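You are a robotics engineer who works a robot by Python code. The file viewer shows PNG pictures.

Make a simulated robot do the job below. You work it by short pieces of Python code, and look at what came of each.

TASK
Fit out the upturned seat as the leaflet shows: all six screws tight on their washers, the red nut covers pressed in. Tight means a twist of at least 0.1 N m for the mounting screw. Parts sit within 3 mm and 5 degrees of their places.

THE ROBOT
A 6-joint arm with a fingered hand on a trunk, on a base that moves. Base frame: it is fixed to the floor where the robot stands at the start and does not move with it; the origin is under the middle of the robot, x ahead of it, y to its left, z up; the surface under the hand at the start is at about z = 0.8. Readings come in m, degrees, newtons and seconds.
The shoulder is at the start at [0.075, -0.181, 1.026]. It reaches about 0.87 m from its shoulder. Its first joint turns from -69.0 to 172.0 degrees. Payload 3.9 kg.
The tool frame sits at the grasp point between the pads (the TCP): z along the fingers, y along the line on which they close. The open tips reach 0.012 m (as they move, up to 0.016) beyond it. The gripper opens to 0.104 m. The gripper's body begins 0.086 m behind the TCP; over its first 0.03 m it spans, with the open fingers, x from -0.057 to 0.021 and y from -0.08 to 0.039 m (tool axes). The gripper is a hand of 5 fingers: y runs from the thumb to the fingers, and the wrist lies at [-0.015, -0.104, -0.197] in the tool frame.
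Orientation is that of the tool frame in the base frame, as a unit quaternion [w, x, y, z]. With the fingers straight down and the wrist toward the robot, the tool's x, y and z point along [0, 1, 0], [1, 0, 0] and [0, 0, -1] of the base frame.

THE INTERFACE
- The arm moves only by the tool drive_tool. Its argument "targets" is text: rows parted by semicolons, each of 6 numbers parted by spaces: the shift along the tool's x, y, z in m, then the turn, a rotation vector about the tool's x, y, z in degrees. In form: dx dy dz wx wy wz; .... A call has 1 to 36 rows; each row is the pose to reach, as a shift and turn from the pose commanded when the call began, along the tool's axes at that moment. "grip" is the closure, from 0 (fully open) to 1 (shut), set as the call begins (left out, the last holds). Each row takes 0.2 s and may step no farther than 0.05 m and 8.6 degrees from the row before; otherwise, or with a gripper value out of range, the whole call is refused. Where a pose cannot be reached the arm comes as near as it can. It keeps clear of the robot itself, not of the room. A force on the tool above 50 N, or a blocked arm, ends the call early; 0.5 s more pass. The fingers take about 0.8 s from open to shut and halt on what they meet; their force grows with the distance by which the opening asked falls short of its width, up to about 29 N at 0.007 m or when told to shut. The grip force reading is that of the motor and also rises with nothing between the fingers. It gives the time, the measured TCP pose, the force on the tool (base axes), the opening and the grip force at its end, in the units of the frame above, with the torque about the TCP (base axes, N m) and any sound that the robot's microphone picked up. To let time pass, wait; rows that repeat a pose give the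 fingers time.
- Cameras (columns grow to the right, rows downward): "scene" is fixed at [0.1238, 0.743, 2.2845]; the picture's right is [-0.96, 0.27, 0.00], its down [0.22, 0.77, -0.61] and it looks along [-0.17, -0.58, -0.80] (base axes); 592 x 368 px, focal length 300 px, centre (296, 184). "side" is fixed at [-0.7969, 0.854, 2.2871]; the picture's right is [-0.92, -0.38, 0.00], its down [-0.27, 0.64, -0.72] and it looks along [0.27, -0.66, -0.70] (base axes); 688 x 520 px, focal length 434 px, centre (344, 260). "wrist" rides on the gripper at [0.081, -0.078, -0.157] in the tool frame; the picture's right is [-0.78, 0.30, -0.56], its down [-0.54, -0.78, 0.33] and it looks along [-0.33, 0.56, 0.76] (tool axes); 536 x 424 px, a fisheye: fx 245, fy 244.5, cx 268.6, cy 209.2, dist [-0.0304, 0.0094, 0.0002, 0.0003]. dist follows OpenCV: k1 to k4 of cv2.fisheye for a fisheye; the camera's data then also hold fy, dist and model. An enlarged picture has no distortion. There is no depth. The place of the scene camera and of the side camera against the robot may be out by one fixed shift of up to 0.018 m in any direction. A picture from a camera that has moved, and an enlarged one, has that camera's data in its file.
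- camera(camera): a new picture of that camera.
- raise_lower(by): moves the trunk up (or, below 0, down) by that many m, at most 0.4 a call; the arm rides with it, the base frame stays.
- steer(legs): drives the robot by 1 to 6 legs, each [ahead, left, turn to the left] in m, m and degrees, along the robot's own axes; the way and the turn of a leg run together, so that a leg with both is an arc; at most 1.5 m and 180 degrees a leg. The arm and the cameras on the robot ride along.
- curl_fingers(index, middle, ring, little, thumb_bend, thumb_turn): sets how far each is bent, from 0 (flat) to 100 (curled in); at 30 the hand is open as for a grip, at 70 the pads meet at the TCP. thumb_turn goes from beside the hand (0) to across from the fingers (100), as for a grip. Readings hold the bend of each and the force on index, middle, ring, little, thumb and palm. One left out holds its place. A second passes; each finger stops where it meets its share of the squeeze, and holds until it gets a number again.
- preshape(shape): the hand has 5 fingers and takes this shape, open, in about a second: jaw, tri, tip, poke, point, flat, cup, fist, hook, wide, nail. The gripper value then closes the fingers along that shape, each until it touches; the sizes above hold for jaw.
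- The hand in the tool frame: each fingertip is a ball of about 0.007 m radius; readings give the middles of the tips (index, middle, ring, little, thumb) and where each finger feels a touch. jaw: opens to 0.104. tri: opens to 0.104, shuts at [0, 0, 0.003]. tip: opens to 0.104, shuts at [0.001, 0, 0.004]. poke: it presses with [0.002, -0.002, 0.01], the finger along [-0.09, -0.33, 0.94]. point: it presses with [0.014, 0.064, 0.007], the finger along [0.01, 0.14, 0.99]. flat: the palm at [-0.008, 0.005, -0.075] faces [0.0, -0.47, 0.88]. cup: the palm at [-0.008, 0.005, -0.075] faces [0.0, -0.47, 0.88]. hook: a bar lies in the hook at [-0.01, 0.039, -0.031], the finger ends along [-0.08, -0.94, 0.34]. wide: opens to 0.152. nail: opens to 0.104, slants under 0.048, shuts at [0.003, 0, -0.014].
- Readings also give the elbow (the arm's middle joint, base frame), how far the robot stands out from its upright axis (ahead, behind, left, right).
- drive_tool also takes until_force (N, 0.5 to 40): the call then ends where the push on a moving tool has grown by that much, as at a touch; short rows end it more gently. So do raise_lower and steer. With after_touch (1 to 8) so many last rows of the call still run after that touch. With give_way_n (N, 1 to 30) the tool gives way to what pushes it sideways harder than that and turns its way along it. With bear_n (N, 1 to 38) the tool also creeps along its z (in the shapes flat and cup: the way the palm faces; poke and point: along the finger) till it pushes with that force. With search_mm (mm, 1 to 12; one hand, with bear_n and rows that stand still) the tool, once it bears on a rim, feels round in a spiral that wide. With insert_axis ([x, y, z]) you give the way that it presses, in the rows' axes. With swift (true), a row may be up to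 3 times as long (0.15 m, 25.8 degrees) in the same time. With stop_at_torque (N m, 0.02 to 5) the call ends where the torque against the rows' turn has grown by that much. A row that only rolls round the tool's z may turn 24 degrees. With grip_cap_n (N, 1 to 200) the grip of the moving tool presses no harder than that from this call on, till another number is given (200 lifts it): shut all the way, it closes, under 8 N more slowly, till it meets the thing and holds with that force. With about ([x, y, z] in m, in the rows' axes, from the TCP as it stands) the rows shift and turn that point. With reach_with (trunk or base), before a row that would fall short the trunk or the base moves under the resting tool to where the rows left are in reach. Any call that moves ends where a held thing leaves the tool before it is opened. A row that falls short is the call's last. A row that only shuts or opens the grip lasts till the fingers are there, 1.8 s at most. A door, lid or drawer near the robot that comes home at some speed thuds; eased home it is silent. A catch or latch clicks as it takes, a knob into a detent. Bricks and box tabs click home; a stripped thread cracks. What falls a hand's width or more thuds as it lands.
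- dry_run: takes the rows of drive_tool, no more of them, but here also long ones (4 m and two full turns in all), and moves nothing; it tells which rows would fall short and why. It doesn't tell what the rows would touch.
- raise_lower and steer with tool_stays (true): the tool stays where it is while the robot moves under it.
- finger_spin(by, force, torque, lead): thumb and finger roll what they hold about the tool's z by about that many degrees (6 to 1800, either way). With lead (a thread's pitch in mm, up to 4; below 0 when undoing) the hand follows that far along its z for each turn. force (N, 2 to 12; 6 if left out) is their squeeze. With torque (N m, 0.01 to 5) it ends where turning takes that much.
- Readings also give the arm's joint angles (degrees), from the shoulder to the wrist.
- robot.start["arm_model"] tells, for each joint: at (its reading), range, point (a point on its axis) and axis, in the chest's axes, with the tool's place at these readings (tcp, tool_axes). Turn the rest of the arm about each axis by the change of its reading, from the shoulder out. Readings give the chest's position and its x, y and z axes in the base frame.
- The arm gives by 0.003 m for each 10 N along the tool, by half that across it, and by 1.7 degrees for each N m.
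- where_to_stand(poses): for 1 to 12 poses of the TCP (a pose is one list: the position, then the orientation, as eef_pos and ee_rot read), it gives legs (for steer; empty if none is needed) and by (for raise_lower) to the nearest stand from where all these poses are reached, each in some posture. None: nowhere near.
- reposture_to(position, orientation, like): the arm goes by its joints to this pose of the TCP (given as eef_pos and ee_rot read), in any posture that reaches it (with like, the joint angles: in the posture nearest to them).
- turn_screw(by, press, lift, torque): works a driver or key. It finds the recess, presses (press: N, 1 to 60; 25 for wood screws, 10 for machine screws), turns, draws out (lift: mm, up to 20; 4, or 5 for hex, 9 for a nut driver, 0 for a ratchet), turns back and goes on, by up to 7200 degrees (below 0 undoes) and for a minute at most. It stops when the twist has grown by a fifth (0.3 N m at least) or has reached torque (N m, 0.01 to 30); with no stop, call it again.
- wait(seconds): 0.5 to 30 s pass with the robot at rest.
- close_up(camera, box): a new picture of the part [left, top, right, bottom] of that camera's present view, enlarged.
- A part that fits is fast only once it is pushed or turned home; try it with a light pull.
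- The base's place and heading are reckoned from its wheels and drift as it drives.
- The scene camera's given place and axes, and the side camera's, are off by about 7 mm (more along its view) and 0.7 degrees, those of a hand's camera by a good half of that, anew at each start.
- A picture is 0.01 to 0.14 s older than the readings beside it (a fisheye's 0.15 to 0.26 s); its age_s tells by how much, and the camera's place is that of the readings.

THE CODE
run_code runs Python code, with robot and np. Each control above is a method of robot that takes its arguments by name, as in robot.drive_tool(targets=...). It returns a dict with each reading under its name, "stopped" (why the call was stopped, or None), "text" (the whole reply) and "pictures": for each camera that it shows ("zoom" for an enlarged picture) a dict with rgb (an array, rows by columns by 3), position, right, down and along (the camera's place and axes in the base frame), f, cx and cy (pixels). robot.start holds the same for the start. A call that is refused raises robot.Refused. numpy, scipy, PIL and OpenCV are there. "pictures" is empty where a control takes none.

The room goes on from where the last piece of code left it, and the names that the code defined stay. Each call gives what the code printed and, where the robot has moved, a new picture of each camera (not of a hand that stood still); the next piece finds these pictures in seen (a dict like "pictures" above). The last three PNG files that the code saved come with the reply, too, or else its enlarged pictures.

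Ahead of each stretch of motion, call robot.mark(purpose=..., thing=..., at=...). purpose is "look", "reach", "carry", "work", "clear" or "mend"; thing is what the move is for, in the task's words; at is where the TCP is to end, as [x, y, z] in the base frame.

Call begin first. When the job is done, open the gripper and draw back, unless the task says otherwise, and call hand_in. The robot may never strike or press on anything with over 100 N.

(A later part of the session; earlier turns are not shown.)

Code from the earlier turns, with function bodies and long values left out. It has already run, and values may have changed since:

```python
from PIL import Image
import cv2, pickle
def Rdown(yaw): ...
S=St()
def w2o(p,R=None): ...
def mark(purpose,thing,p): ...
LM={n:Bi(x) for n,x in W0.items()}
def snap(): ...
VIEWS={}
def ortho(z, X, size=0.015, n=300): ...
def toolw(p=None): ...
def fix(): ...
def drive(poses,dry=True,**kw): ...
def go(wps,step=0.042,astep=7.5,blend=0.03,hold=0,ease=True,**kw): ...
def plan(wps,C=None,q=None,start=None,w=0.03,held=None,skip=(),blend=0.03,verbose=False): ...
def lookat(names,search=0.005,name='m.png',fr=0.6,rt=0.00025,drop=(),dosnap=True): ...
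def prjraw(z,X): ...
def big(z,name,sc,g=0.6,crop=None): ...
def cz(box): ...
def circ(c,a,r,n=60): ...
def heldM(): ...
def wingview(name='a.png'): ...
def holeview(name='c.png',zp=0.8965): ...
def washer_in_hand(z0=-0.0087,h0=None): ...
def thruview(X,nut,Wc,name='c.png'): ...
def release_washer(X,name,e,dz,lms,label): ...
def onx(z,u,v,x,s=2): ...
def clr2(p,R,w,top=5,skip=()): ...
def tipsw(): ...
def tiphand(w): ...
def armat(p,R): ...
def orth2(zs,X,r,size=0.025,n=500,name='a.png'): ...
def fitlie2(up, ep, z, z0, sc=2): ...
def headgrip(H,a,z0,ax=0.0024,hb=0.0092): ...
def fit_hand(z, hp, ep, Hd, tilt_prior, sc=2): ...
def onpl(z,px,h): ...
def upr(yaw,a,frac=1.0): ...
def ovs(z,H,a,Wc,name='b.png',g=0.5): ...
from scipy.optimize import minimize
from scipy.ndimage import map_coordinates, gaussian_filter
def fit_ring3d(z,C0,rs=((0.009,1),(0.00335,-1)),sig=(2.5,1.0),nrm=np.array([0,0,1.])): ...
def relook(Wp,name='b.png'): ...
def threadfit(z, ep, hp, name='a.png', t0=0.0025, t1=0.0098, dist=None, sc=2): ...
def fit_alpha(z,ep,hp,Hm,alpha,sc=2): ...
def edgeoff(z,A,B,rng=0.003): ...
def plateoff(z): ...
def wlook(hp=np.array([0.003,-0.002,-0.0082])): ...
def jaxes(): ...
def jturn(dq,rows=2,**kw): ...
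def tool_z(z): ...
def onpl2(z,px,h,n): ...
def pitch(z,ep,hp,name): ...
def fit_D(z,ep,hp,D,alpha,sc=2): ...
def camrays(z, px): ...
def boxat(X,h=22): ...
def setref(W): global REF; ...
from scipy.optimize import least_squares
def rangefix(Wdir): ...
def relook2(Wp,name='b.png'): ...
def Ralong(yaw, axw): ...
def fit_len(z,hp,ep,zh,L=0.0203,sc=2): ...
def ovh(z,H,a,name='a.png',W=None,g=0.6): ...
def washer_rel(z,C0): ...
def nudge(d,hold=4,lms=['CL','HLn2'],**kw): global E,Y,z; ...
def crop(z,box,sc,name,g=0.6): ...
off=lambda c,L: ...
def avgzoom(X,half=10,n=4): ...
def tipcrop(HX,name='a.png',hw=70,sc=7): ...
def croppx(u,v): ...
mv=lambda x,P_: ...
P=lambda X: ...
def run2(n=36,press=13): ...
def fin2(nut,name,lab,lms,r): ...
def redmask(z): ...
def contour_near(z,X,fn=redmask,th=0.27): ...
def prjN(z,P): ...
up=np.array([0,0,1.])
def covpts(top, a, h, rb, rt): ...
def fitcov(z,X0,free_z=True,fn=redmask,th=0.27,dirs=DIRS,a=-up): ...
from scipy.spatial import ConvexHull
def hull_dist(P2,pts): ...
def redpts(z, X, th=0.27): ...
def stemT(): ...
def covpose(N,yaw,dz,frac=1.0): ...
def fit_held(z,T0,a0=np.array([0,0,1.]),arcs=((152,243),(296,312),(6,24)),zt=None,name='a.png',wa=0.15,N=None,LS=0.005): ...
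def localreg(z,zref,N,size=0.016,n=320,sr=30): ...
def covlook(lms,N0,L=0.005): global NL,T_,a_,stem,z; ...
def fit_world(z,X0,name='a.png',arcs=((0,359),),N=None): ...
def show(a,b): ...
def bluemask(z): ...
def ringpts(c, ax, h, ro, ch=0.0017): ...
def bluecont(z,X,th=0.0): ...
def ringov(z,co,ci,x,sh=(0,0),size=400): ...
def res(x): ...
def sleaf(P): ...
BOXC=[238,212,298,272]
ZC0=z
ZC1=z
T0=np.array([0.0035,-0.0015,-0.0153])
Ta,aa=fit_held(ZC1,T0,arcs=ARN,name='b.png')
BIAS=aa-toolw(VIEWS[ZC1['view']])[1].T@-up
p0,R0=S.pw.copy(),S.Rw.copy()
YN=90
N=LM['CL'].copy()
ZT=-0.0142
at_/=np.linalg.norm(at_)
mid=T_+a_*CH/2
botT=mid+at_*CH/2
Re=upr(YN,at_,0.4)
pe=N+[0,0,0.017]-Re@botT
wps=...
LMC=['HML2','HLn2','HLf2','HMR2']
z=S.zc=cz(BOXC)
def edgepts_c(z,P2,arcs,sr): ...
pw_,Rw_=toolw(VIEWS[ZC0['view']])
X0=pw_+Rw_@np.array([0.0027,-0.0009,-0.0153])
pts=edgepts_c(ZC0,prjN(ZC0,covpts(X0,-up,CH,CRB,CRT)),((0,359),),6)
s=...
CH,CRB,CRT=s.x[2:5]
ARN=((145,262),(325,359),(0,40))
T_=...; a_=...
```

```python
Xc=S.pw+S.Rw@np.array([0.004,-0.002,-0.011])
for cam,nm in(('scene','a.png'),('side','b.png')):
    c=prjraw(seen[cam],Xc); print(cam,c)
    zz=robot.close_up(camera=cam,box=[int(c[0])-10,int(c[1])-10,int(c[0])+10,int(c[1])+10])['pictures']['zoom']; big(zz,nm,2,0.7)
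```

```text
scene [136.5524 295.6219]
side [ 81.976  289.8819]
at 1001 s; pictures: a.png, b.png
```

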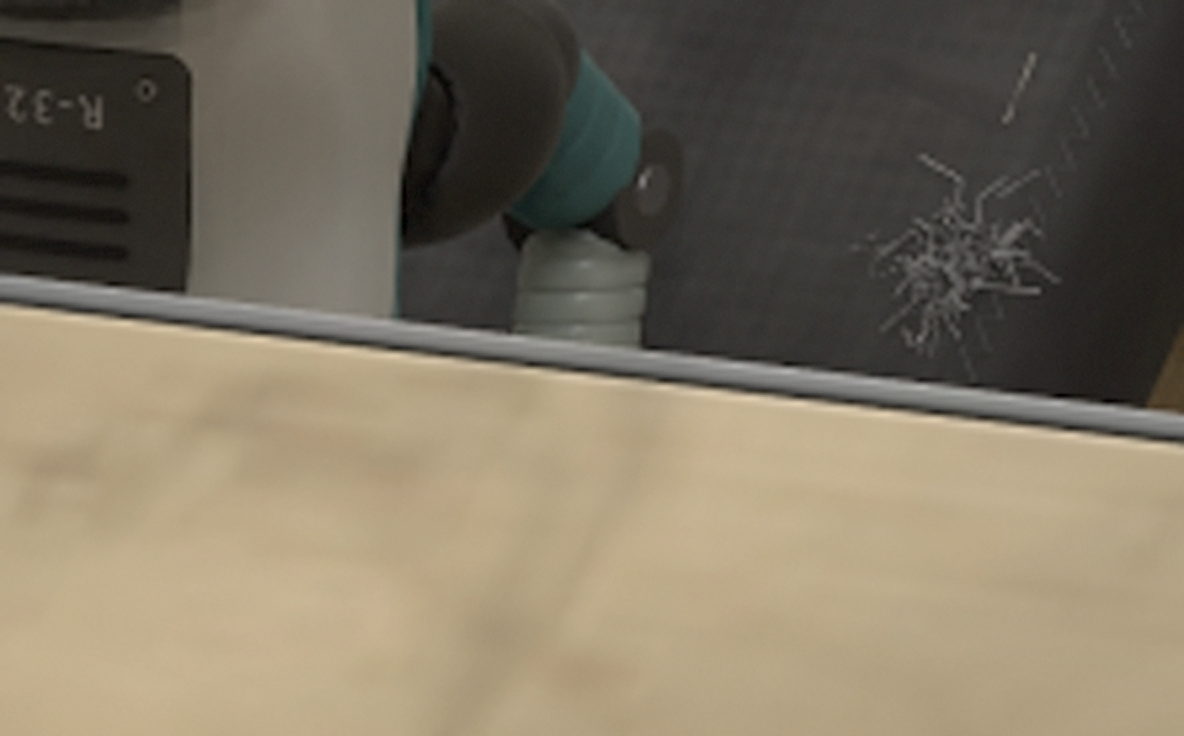

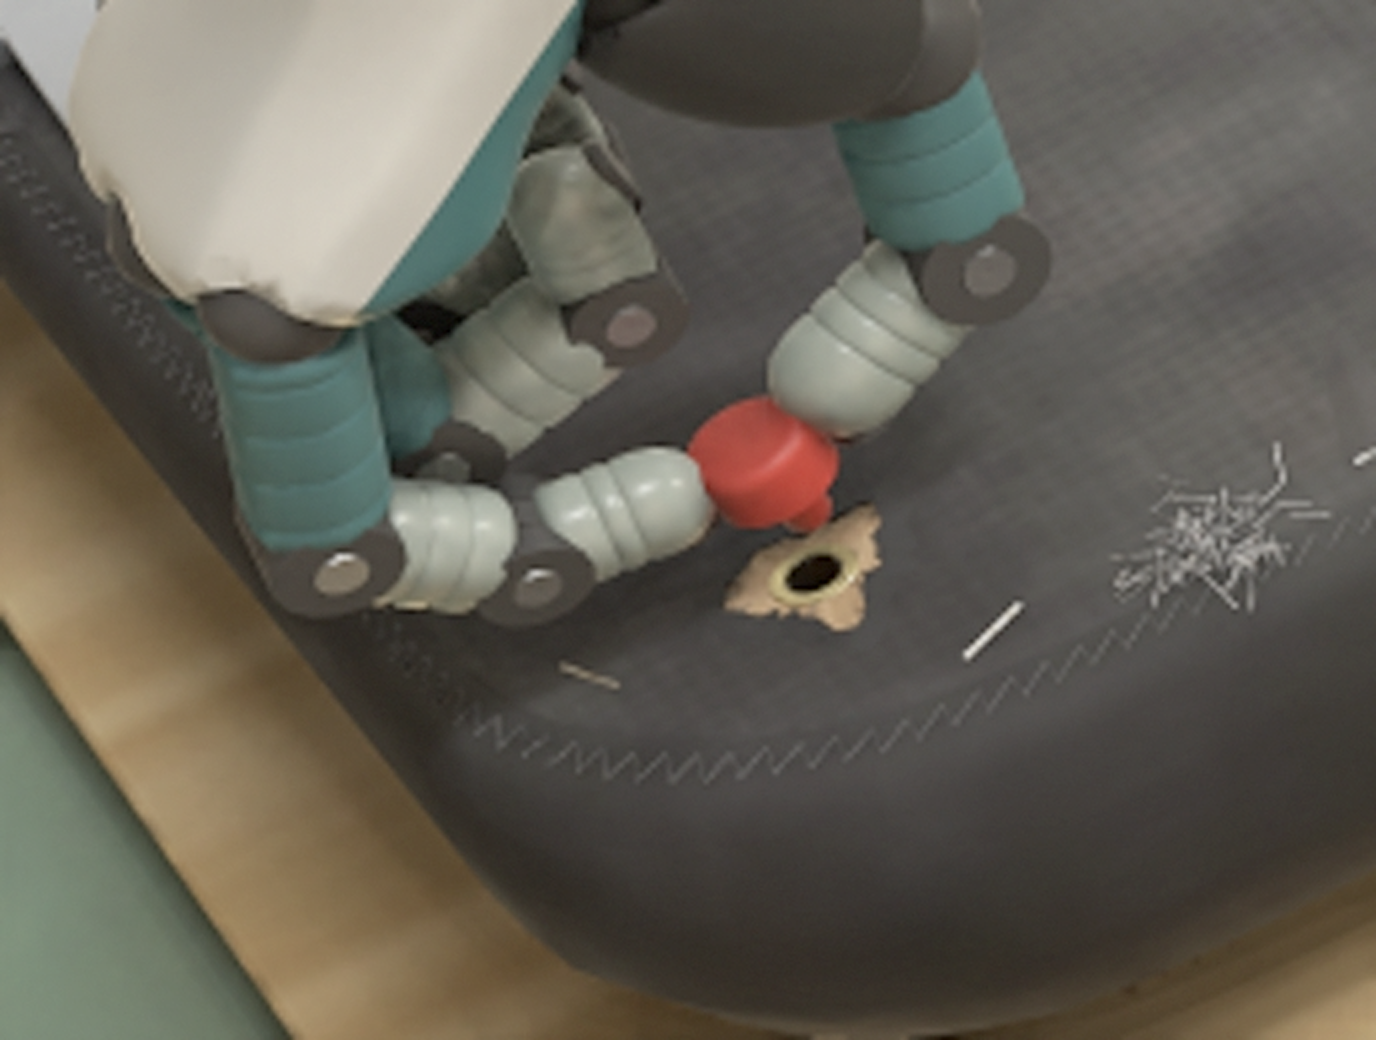

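```python
def sidezoom(X,n=4):
    c=prjraw(seen['side'],X); box=[int(c[0])-10,int(c[1])-10,int(c[0])+10,int(c[1])+10]
    zs=[robot.close_up(camera='side',box=box)['pictures']['zoom'] for _ in range(n)]; zm=dict(zs[0]); zm['rgb']=np.mean([a['rgb'].astype('f4') for a in zs],0); return zm
def prjS(z,P):
    P=np.atleast_2d(P); o0=w2o(np.zeros(3)); A=np.array([w2o(e)-o0 for e in np.eye(3)]); d=P@A+o0-np.array(z['position']); k=d@z['along']
    return np.c_[z['cx']+z['f']*d@z['right']/k,z['cy']+z['f']*d@z['down']/k]
SZ=sidezoom(LM['CL']+[0,0,0.012]); c=prjS(SZ,LM['CL'])[0]; print(c)
def scrop(z,c,hw=55,sc=9):
    x0,y0=int(c[0])-hw,int(c[1])-hw-15; v=cv2.resize(np.clip(255*(z['rgb'][y0:y0+2*hw,x0:x0+2*hw]/255.)**0.75,0,255).astype('uint8'),None,fx=sc,fy=sc,interpolation=cv2.INTER_CUBIC); return v,np.array([x0,y0]),sc
# dark centre of the nut
def nutpx(z,c0):
    g=gaussian_filter(z['rgb'].sum(2),1.0); yy,xx=np.mgrid[:g.shape[0],:g.shape[1]]; m=(np.hypot(xx-c0[0],yy-c0[1])<60); k=np.argmin(np.where(m,gaussian_filter(g,3),1e9)); y,x=np.unravel_index(k,g.shape)
    w=np.clip(170-g,0,None)*(np.hypot(xx-x,yy-y)<19); return np.array([(w*xx).sum(),(w*yy).sum()])/w.sum()
cn=nutpx(SZ,c); SOFF=cn-c; print(cn,SOFF)
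v,o_,sc_=scrop(SZ,cn)
for r_ in(0.00355,0.0054):
    for q in prjS(SZ,circ(LM['CL'],up,r_,36))+SOFF: cv2.circle(v,tuple(((q-o_+.5)*sc_-.5).round().astype(int).tolist()),2,(255,0,255),-1)
Image.fromarray(v).save('b.png')
```

```text
[371.399  301.3151]
[390.5831 254.0716] [ 19.1841 -47.2435]
at 1001 s; pictures: b.png
```

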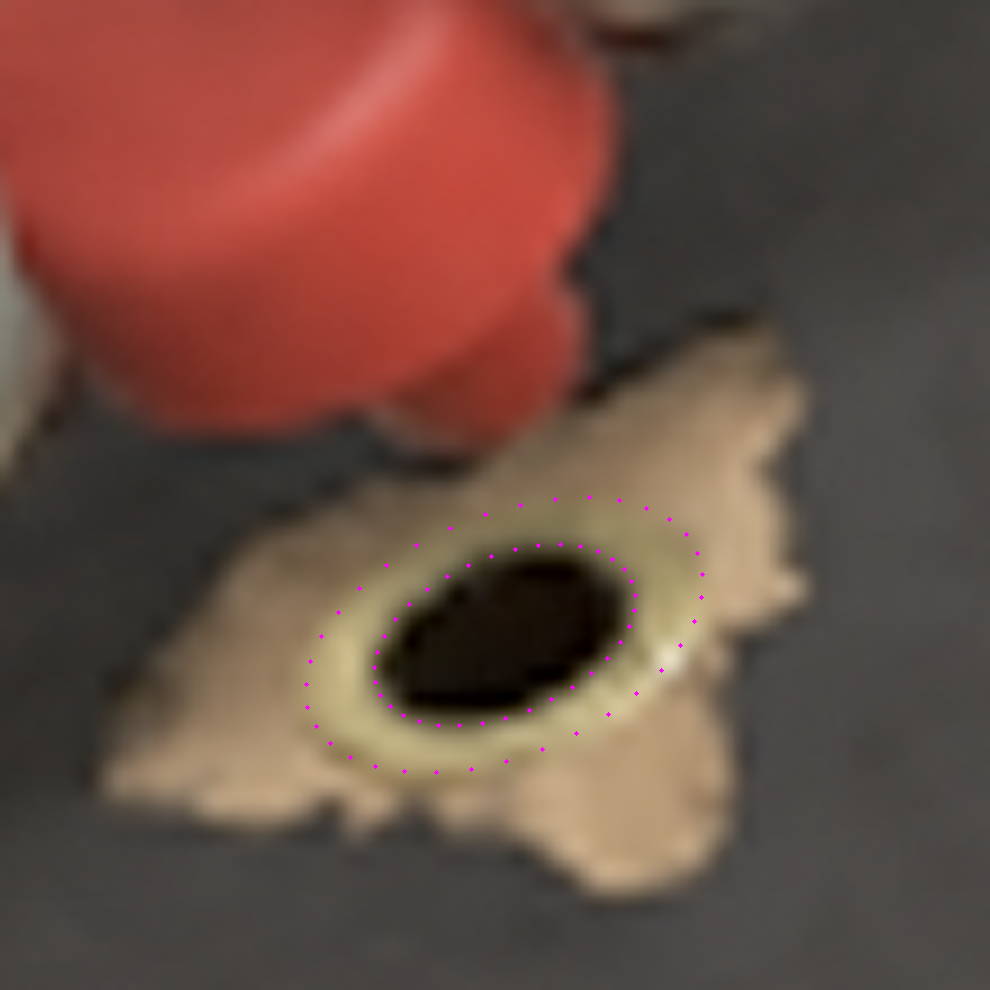

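```python
def stempts(top,a,L,rs): return np.vstack([circ(top+a*s_,a,r_,48) for s_,r_ in((CH,rs),(CH+L-0.0007,rs),(CH+L,rs-0.0007))])
def sidecont(z,X):
    im=z['rgb']; f=cv2.resize(gaussian_filter((im[...,0]-im[...,1])/(im[...,0]+im[...,1]+20),0.6).astype('f4'),None,fx=3,fy=3,interpolation=cv2.INTER_CUBIC)
    cs,_=cv2.findContours((f>0.235).astype('uint8'),cv2.RETR_EXTERNAL,cv2.CHAIN_APPROX_NONE); c=max(cs,key=lambda c:cv2.contourArea(c)); return ((c[:,0].astype(float)+.5)/3-.5)[::4]
def joint(zw,zs,N,x0,fixL=None,show=True):
    cs=sidecont(zs,None); c0=cs.mean(0); ang=np.degrees(np.arctan2(*(cs-c0).T[::-1]))%360
    cs=cs[((ang>=345)|(ang<=150))|((ang>=205)&(ang<=268))]
    def mod(x): a=np.r_[x[3:5],-1.]; return x[:3],a/np.linalg.norm(a)
    x=np.array(x0,float)
    for sr in(10,4):
        top,a=mod(x); pw_=edgepts_c(zw,prjN(zw,covpts(top,a,CH,CRB,CRT)),ARN,sr)
        def f(x):
            top,a=mod(x); H2=prjS(zs,covpts(top,a,CH,CRB,CRT))+SOFF; S2=prjS(zs,stempts(top,a,x[5],x[6]))+SOFF
            return np.r_[hull_dist(prjN(zw,covpts(top,a,CH,CRB,CRT)),pw_)/1.0,(np.minimum(hull_dist(H2,cs),hull_dist(S2,cs))-x[7])/0.6,x[7]/0.5,(x[5:7]-fixL)/0.00003 if fixL is not None else (x[6]-0.0029)/0.0002]
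        s=least_squares(f,x,x_scale=[1e-3]*3+[0.05]*2+[1e-3]*2+[1],loss='soft_l1'); x=s.x
    top,a=mod(x); end=top+a*(CH+x[5]); print('top-nut',((top-N)*1000).round(2),'axis',a.round(3),'L %.1f r %.2f'%(x[5]*1000,x[6]*1000),'end-nut',((end-N)*1000).round(2),'rms',np.sqrt(np.mean(s.fun**2)).round(2),'| tool top',(S.Rw.T@(top-S.pw)*1000).round(2),(S.Rw.T@a).round(3))
    if show:
        v,o_,sc_=scrop(zs,prjS(zs,top+a*0.006)[0]+SOFF+[0,20],hw=62,sc=8); dots=lambda Q,col:[cv2.circle(v,tuple(((q-o_+.5)*sc_-.5).round().astype(int).tolist()),2,col,-1) for q in Q]
        dots(cs,(255,255,0))
        for s_,r_ in((0.001,CRT),(CH,CRB),(CH+x[5],x[6]-0.0007)): dots(prjS(zs,circ(top+a*s_,a,r_,36))+SOFF,(0,255,255))
        dots(prjS(zs,circ(N,up,0.00355,30))+SOFF,(255,0,255)); Image.fromarray(v).save('b.png')
    return x,end,a
x0=np.r_[S.pw+S.Rw@np.array([0.0045,-0.0022,-0.015]),0.05,-0.06,0.008,0.0029,0]
XJ,end,ax_=joint(S.zc,SZ,LM['CL'],x0)
```

```text
top-nut [ 0.38 -0.94 24.54] axis [ 0.101 -0.145 -0.984] L 10.3 r 2.87 end-nut [ 2.21 -3.56  6.71] rms 1.9 | tool top [  3.95  -1.27 -13.79] [-0.11  -0.039  0.993]
at 1001 s; pictures: b.png
```

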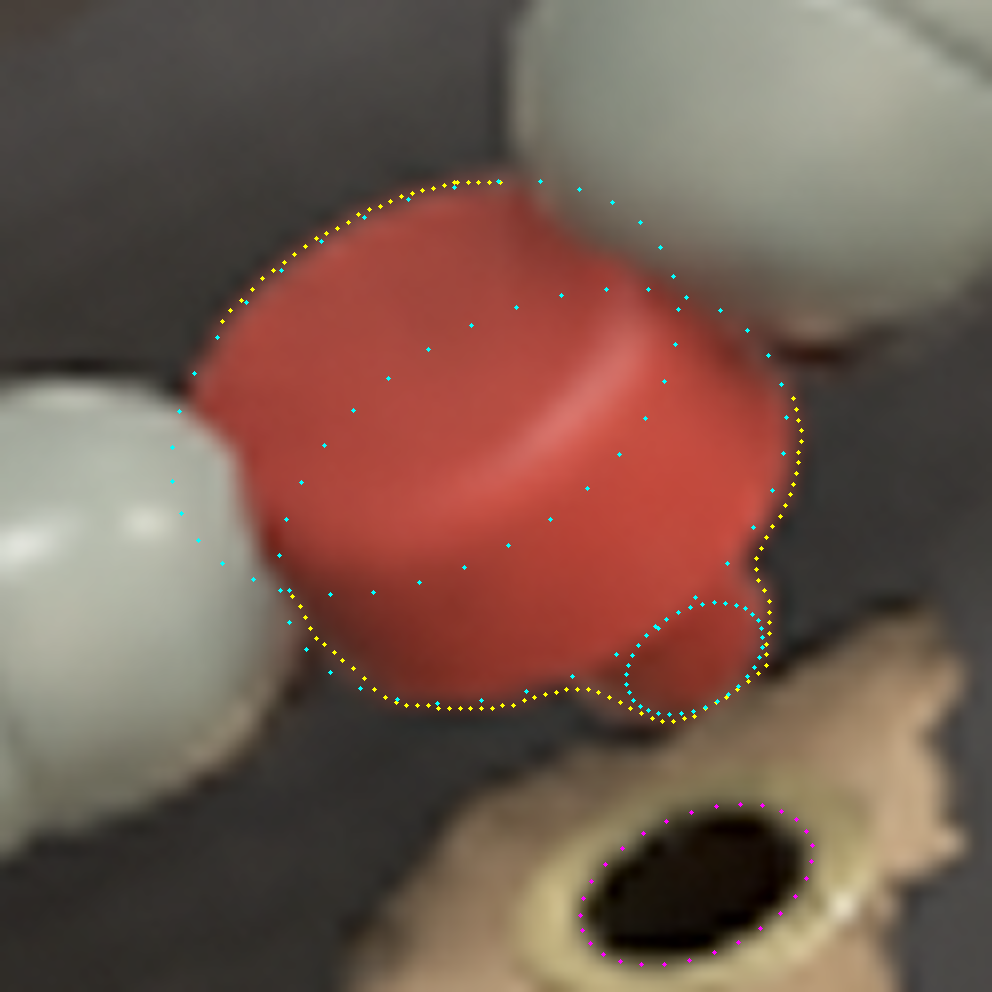

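```python
ZREF=S.zc; N=LM['CL'].copy()
Tt=np.array([0.0040,-0.0014,-0.0140]); at_=np.array([-0.07,-0.03,1.]); at_/=np.linalg.norm(at_); Lc=0.009; endT=Tt+at_*(CH+Lc)
R1=upr(YN,at_,1.0); p1=N+[0,0,0.0025]-R1@endT
print((p1-S.pw)*1000,plan([(p1,R1)],w=0.008,skip=('seat',)))
go([(p1+[0,0,0.002],R1),(p1,R1)],step=0.004,astep=2.5,blend=0.001,hold=4)
def covlook2(N0,x0,fixL=None):
    global SZ,z,NL
    lookat(['HML2','HLn2','HMR2']); z=S.zc=cz(BOXC); SZ=sidezoom(N0+[0,0,0.012])
    NL=localreg2(z,ZREF,N0); return NL
def localreg2(z,zref,N,size=0.018,n=360,sr=30):
    X=np.r_[N[:2],0.8938]; A=ortho(zref,X,size,n).astype('f4'); B=ortho(z,X,size,n).astype('f4')
    def bad(zz):
        m=np.zeros((536,536,3),'uint8'); cv2.fillPoly(m,[np.array([(285,1072),(305,800),(350,700),(305,600),(305,480),(340,400),(480,310),(495,250),(600,0),(1072,0),(1072,1072)])//2],(255,255,255)); z2=dict(zz); z2['rgb']=m; return ortho(z2,X,size,n)[...,0]>10
    g=lambda im:cv2.GaussianBlur(np.clip((im[...,0]-im[...,2])/(im.sum(2)+30),0,0.09),(0,0),1.2)
    a,b=g(A),g(B); ma,mb=~bad(zref),~bad(z)
    def cost(d):
        M=np.float32([[1,0,d[0]],[0,1,d[1]]]); b2=cv2.warpAffine(b,M,(n,n),flags=cv2.INTER_LINEAR|cv2.WARP_INVERSE_MAP,borderMode=cv2.BORDER_REPLICATE); m2=cv2.warpAffine(mb.astype('uint8'),M,(n,n),flags=cv2.INTER_NEAREST|cv2.WARP_INVERSE_MAP)>0
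        m=ma&m2; return np.mean((a-b2)[m]**2)
    d0=min(((dx,dy) for dx in range(-sr,sr+1,4) for dy in range(-sr,sr+1,4)),key=cost); r=minimize(cost,np.array(d0,float),method='Nelder-Mead',options=dict(initial_simplex=np.array(d0,float)+np.array([[0,0],[2,0],[0,2]]),xatol=0.05,fatol=1e-10))
    k=2*size/n; d=np.array([-r.x[1]*k,-r.x[0]*k,0]); print('local shift mm',(d*1000).round(2),'cost',np.sqrt(r.fun).round(4))
    V=VIEWS[z['view']]; V['dv']=V.get('dv',np.zeros(6))-np.r_[d,0,0,0]; fix(); return N
covlook2(N,None)
T_,a_=fit_held(S.zc,Tt,arcs=ARN,name='a.png',zt=-0.014,N=N,LS=Lc)
x0=np.r_[S.pw+S.Rw@Tt,0,0,0.009,0.0029,0]; XJ,end,ax_=joint(S.zc,SZ,N,x0)
```

```text
[-1.2008  2.9835 -5.5536] n 3 margin 17 err 0.0001 elbow_z 1.07 maxdq 7 det -40..-39 q [ 32.  -3.   0.  73.  28. -82. -46.]
    table 0.090(tip@2), shelf1 0.106(hand9@0), tubeL 0.115(hand6@2), lever 0.116(hand6@2)
t 1003.1 stopped: None | tcp [0.5848 0.4111 0.8989] yaw 90.0 z [-0.064  0.026 -0.998] F [0.5, -0.7, 0.2] T [0.01, 0.0, -0.03] w 0.0107 gf 2.7 ff [2.7, 0.0, 0.1, 0.0, 2.8, 0.1] q [ 32.  -4.   0.  74.  27. -82. -45.] 
   > mean force: [0.23, 0.01, 0.19]
   > touch: [[0.0026, 0.0061, -0.0139], -, -, -, [0.0031, -0.0094, -0.014]]
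HML2 [-1.   0.1] r4.28 f0.96 | 
used ['HML2'] | cmd [0.5867 0.4086 0.8983]
dc [0.24 6.79 2.65 4.01 7.09 2.9 ] sd [0.36 0.31 0.61 0.73 0.66 0.87] rms mm 0.05 tips [2.  0.8 1. ] T [ 1.7 -4.7 -0.  -0.   0.  17.9]
 view 344 dv [ 0.25 -0.03  0.27 -0.07 -0.59 -0.01] rms 0.00 1
tool [0.5868 0.4098 0.8983] yaw 89.99 z [-0.0671  0.026  -0.9974] vs reading mm [ 1.9 -1.3 -0.5]
local shift mm [ 0.58 -0.05  0.  ] cost 0.007
tool [0.5862 0.4099 0.8983] yaw 89.99 z [-0.0671  0.026  -0.9974] vs reading mm [ 1.4 -1.2 -0.5]
top [  3.99  -1.65 -14.  ] axis [-0.104  0.081  0.991] bottom [ 3.18 -1.02 -6.27] rms px 1.07 124 | world axis [ 0.038  0.107 -0.994]
   bottom-nut [-0.26  1.94 11.56] stem end-nut [0.08 2.9  2.62]
top-nut [-0.78  0.96 20.24] axis [ 0.006 -0.    -1.   ] L 10.1 r 2.55 end-nut [-0.67  0.96  2.37] rms 1.27 | tool top [  4.28  -1.78 -14.91] [-0.073 -0.026  0.997]
at 1003 s; pictures: scene, wrist, side, m.png, a.png, b.png
```

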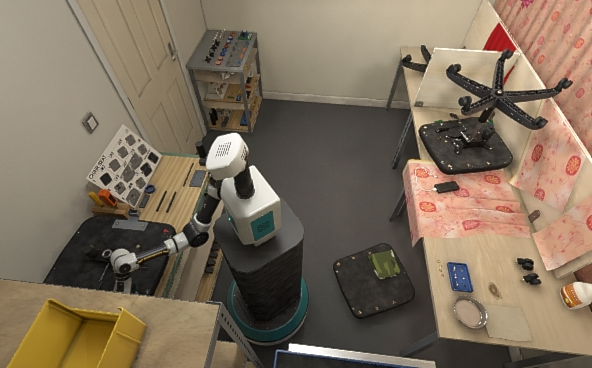

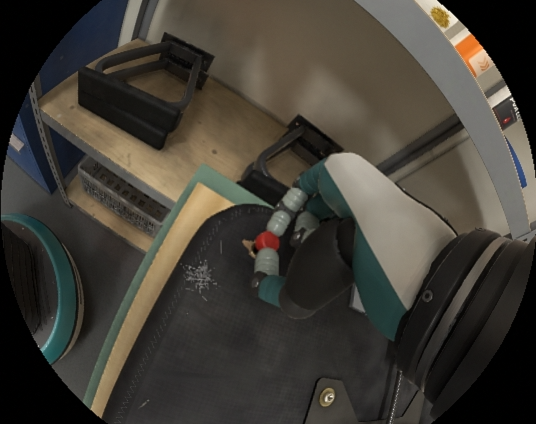

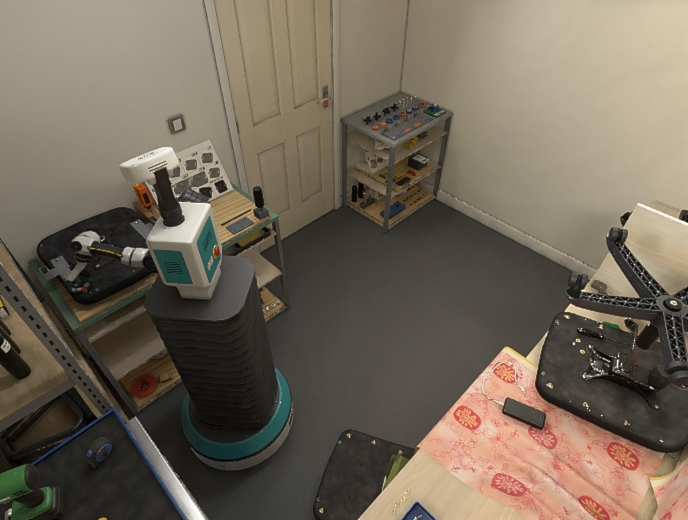

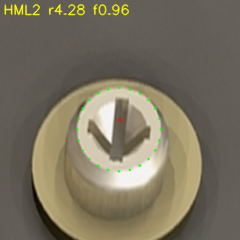

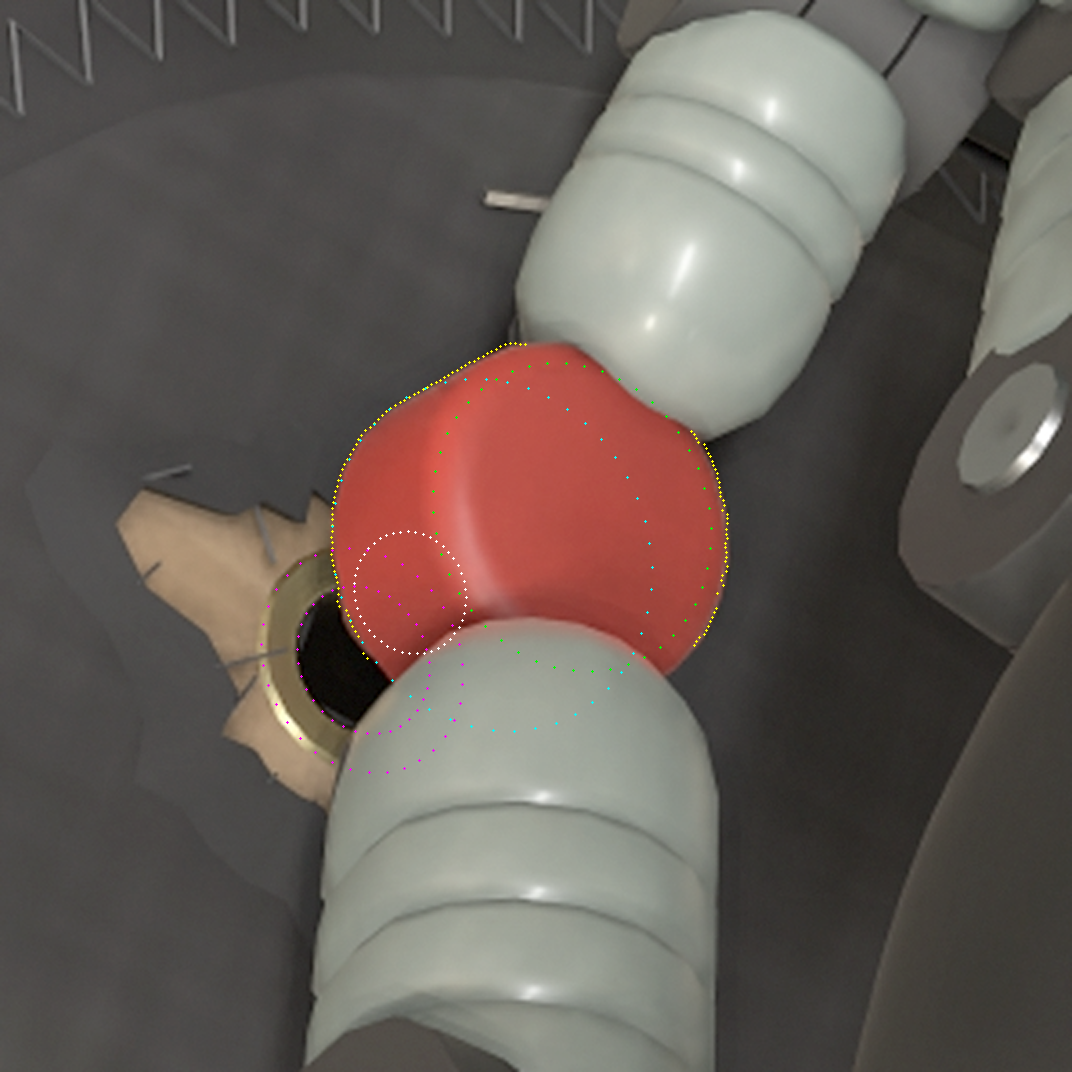

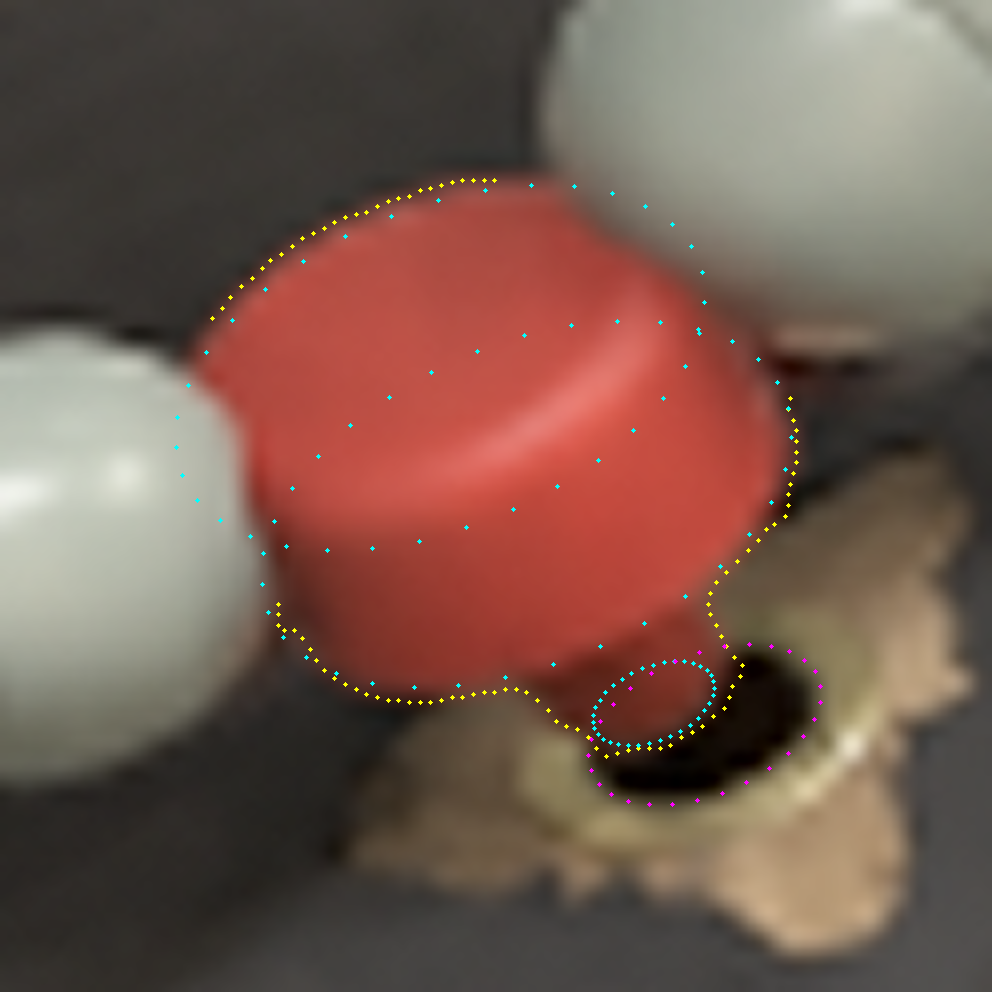

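```python
p=S.pw+[0.0004,-0.0009,0]; R0=S.Rw.copy()
r=drive([(p,R0)]*2+[(p-[0,0,dz],R0) for dz in(0.001,0.002,0.003,0.004,0.004,0.004,0.004)],dry=False,until_force=1.5)
covlook2(N,None)
T_,a_=fit_held(S.zc,Tt,arcs=ARN,name='a.png',zt=-0.0146,N=N,LS=0.01)
x0=np.r_[S.pw+S.Rw@np.array([0.0043,-0.0018,-0.0148]),0,0,0.01,0.0027,0]; XJ,end,ax_=joint(S.zc,SZ,N,x0,fixL=np.array([0.010,0.0027]))
```

```text
t 1005.1 stopped: None | tcp [0.5883 0.4094 0.8953] yaw 90.0 z [-0.064  0.026 -0.998] F [0.2, 0.7, 0.2] T [0.0, -0.02, 0.02] w 0.0107 gf 2.6 ff [2.7, 0.0, 0.0, 0.0, 2.7, 0.0] q [ 33.  -4.   0.  73.  27. -82. -46.] 
   > mean force: [0.24, 0.0, 0.23]
   > touch: [[0.0027, 0.0055, -0.0129], -, -, -, [0.0033, -0.009, -0.0148]]
HML2 [1.8 0.1] r4.35 f0.96 | 
used ['HML2'] | cmd [0.5866 0.409  0.8943]
dc [0.23 6.78 2.67 3.99 7.11 2.94] sd [0.36 0.31 0.61 0.73 0.66 0.87] rms mm 0.05 tips [1.9 0.8 1. ] T [ 1.7 -4.7 -0.  -0.   0.  17.9]
 view 345 dv [-0.48 -0.06 -0.53 -0.01  1.1  -0.12] rms 0.00 1
tool [0.5881 0.4086 0.8951] yaw 90.04 z [-0.0693  0.0273 -0.9972] vs reading mm [-0.2 -0.8 -0.2]
local shift mm [0.52 0.58 0.  ] cost 0.008
tool [0.5876 0.4081 0.8951] yaw 90.04 z [-0.0693  0.0273 -0.9972] vs reading mm [-0.7 -1.4 -0.2]
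top [  4.33  -2.08 -14.6 ] axis [-0.113  0.088  0.99 ] bottom [ 3.45 -1.39 -6.88] rms px 0.98 124 | world axis [ 0.044  0.115 -0.992]
   bottom-nut [ 0.89 -0.3   8.95] stem end-nut [ 1.33  0.85 -0.98]
top-nut [ 1.02 -0.38 16.12] axis [-0.004  0.013 -1.   ] L 10.0 r 2.66 end-nut [ 0.94 -0.14 -1.73] rms 1.65 | tool top [  3.82  -1.28 -14.05] [-0.065 -0.014  0.998]
at 1005 s; pictures: scene, wrist, side, m.png, a.png, b.png
```

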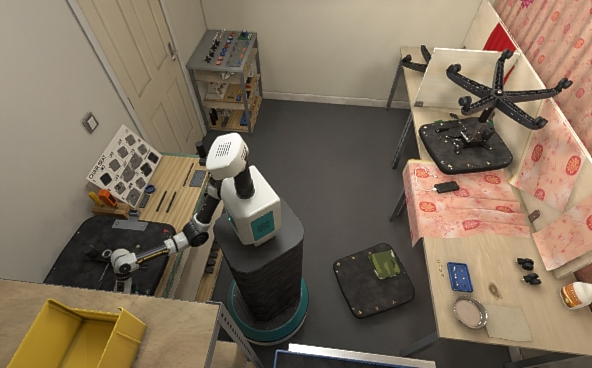

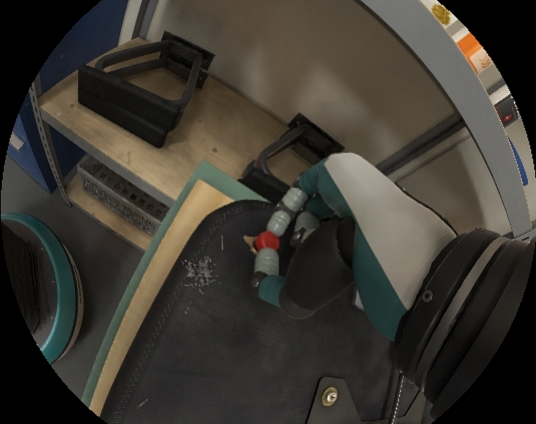

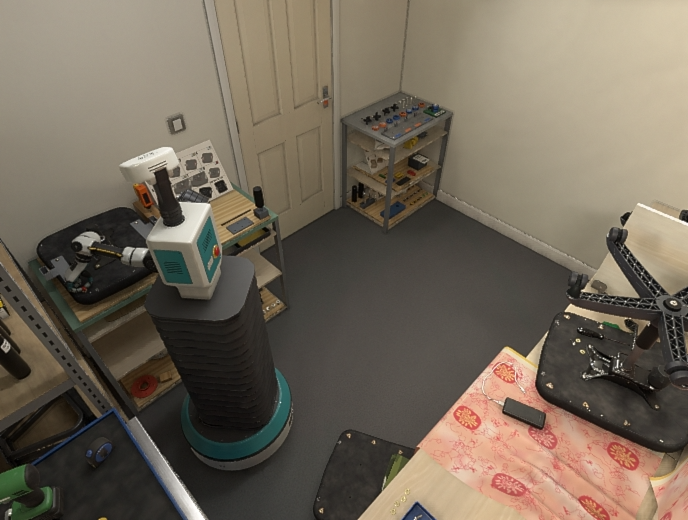

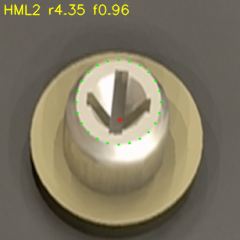

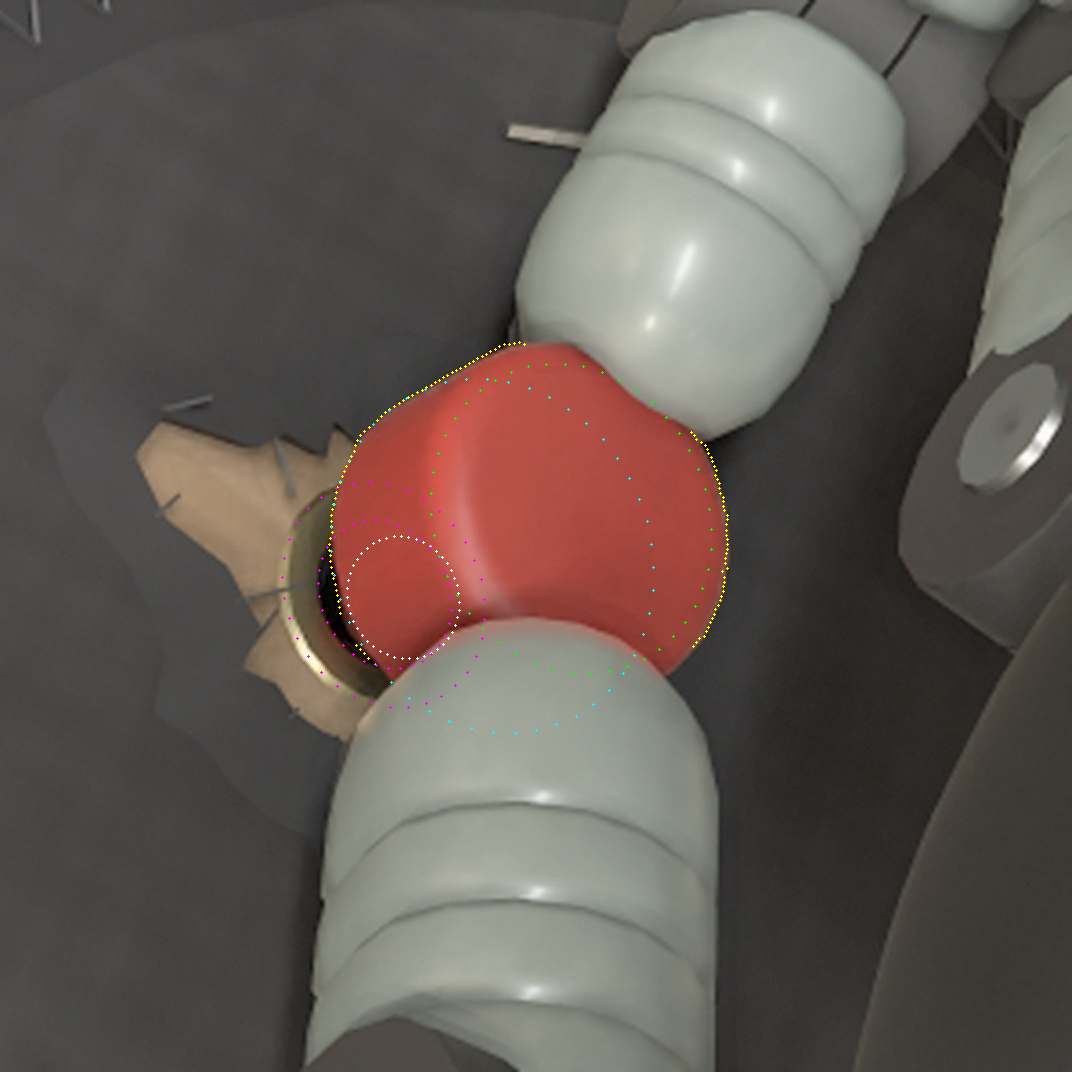

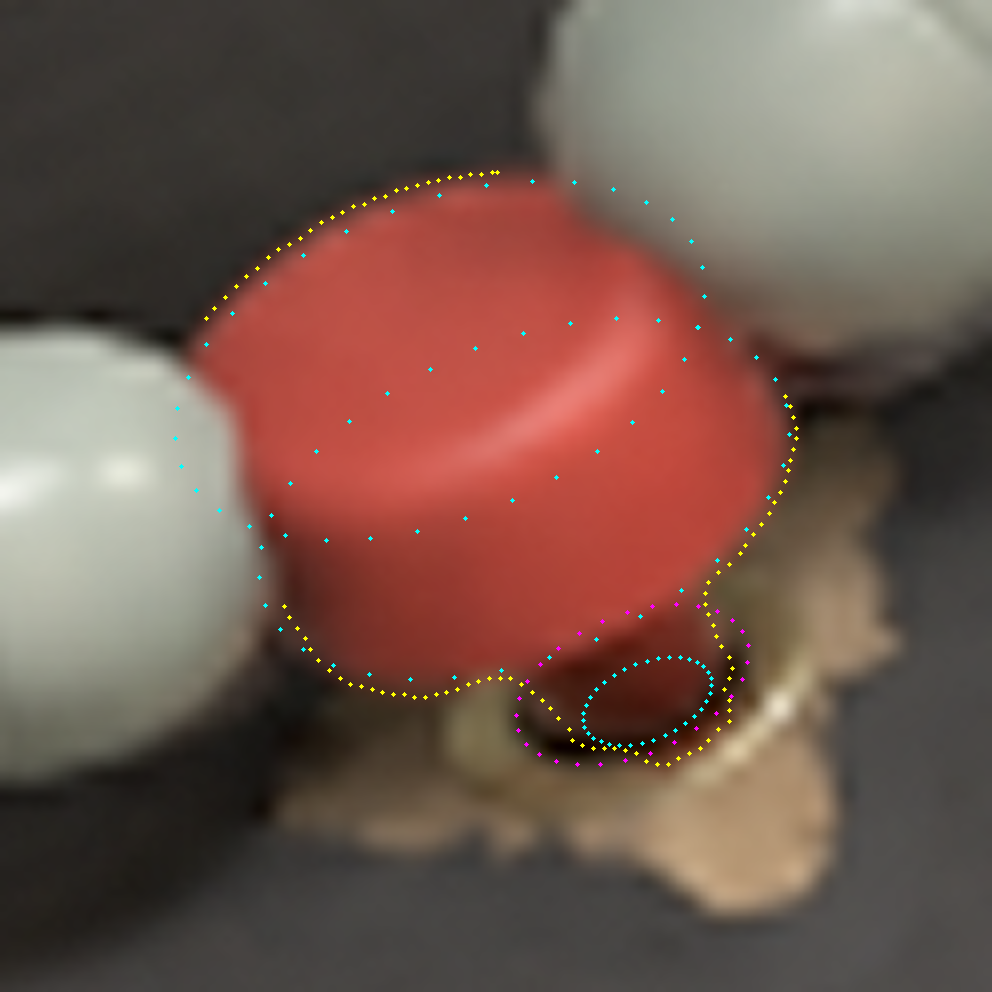

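```python
import inspect
N=LM['CL'].copy()
p=S.pw+[-0.0005,0,0]; R0=S.Rw.copy()
r=drive([(p,R0)]+[(p-[0,0,0.0009*k],R0) for k in range(1,9)]+[(p-[0,0,0.0072],R0)]*2,dry=False,until_force=1.5)
covlook2(N,None)
T_,a_=fit_held(S.zc,Tt,arcs=ARN,name='a.png',zt=-0.0146,N=N,LS=0.01)
v,o_,sc_=scrop(SZ,prjS(SZ,N+[0,0,0.006])[0]+SOFF+[0,20],hw=62,sc=8); Image.fromarray(v).save('b.png'); print(S.r['fingertips'],S.r['touch'])
```

```text
t 1007.5 stopped: None | tcp [0.5859 0.4091 0.8891] yaw 90.0 z [-0.064  0.026 -0.998] F [0.3, -1.3, 0.7] T [0.0, -0.01, -0.02] w 0.0103 gf 2.5 ff [2.6, 0.0, 0.0, 0.0, 2.3, 0.1] q [ 32.  -4.   0.  72.  27. -81. -46.] 
   > mean force: [-0.03, 0.08, 0.59]
   > touch: [[0.0024, 0.0067, -0.0077], -, -, -, [0.0036, -0.0097, -0.0078]]
HML2 [-0.8 -1.2] r4.24 f0.93 | 
used ['HML2'] | cmd [0.5871 0.4081 0.8879]
dc [0.23 6.79 2.67 3.99 7.11 2.93] sd [0.36 0.31 0.61 0.73 0.66 0.87] rms mm 0.05 tips [2.  0.8 1. ] T [ 1.7 -4.7 -0.  -0.   0.  17.9]
 view 346 dv [ 0.16  0.62  0.12  0.61 -0.3   0.75] rms 0.00 1
tool [0.5873 0.4086 0.888 ] yaw 90.09 z [-0.0664  0.027  -0.9974] vs reading mm [ 1.4 -0.5 -1. ]
local shift mm [ 0.35 -0.35  0.  ] cost 0.0117
tool [0.5869 0.4089 0.888 ] yaw 90.09 z [-0.0664  0.027  -0.9974] vs reading mm [ 1.  -0.2 -1. ]
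top [  4.76  -2.44 -14.6 ] axis [-0.123  0.027  0.992] bottom [ 3.79 -2.23 -6.86] rms px 0.76 129 | world axis [ 0.057  0.054 -0.997]
   bottom-nut [-0.15 -0.29  1.85] stem end-nut [ 0.43  0.25 -8.12]
[[0.0032, 0.0118, -0.0137], [-0.0096, -0.0028, -0.0532], [-0.0246, -0.006, -0.0593], [-0.0371, -0.0069, -0.0668], [0.0017, -0.0152, -0.0151]] [[0.0024, 0.0067, -0.0077], None, None, None, [0.0036, -0.0097, -0.0078]]
at 1008 s; pictures: scene, wrist, side, m.png, a.png, b.png
```

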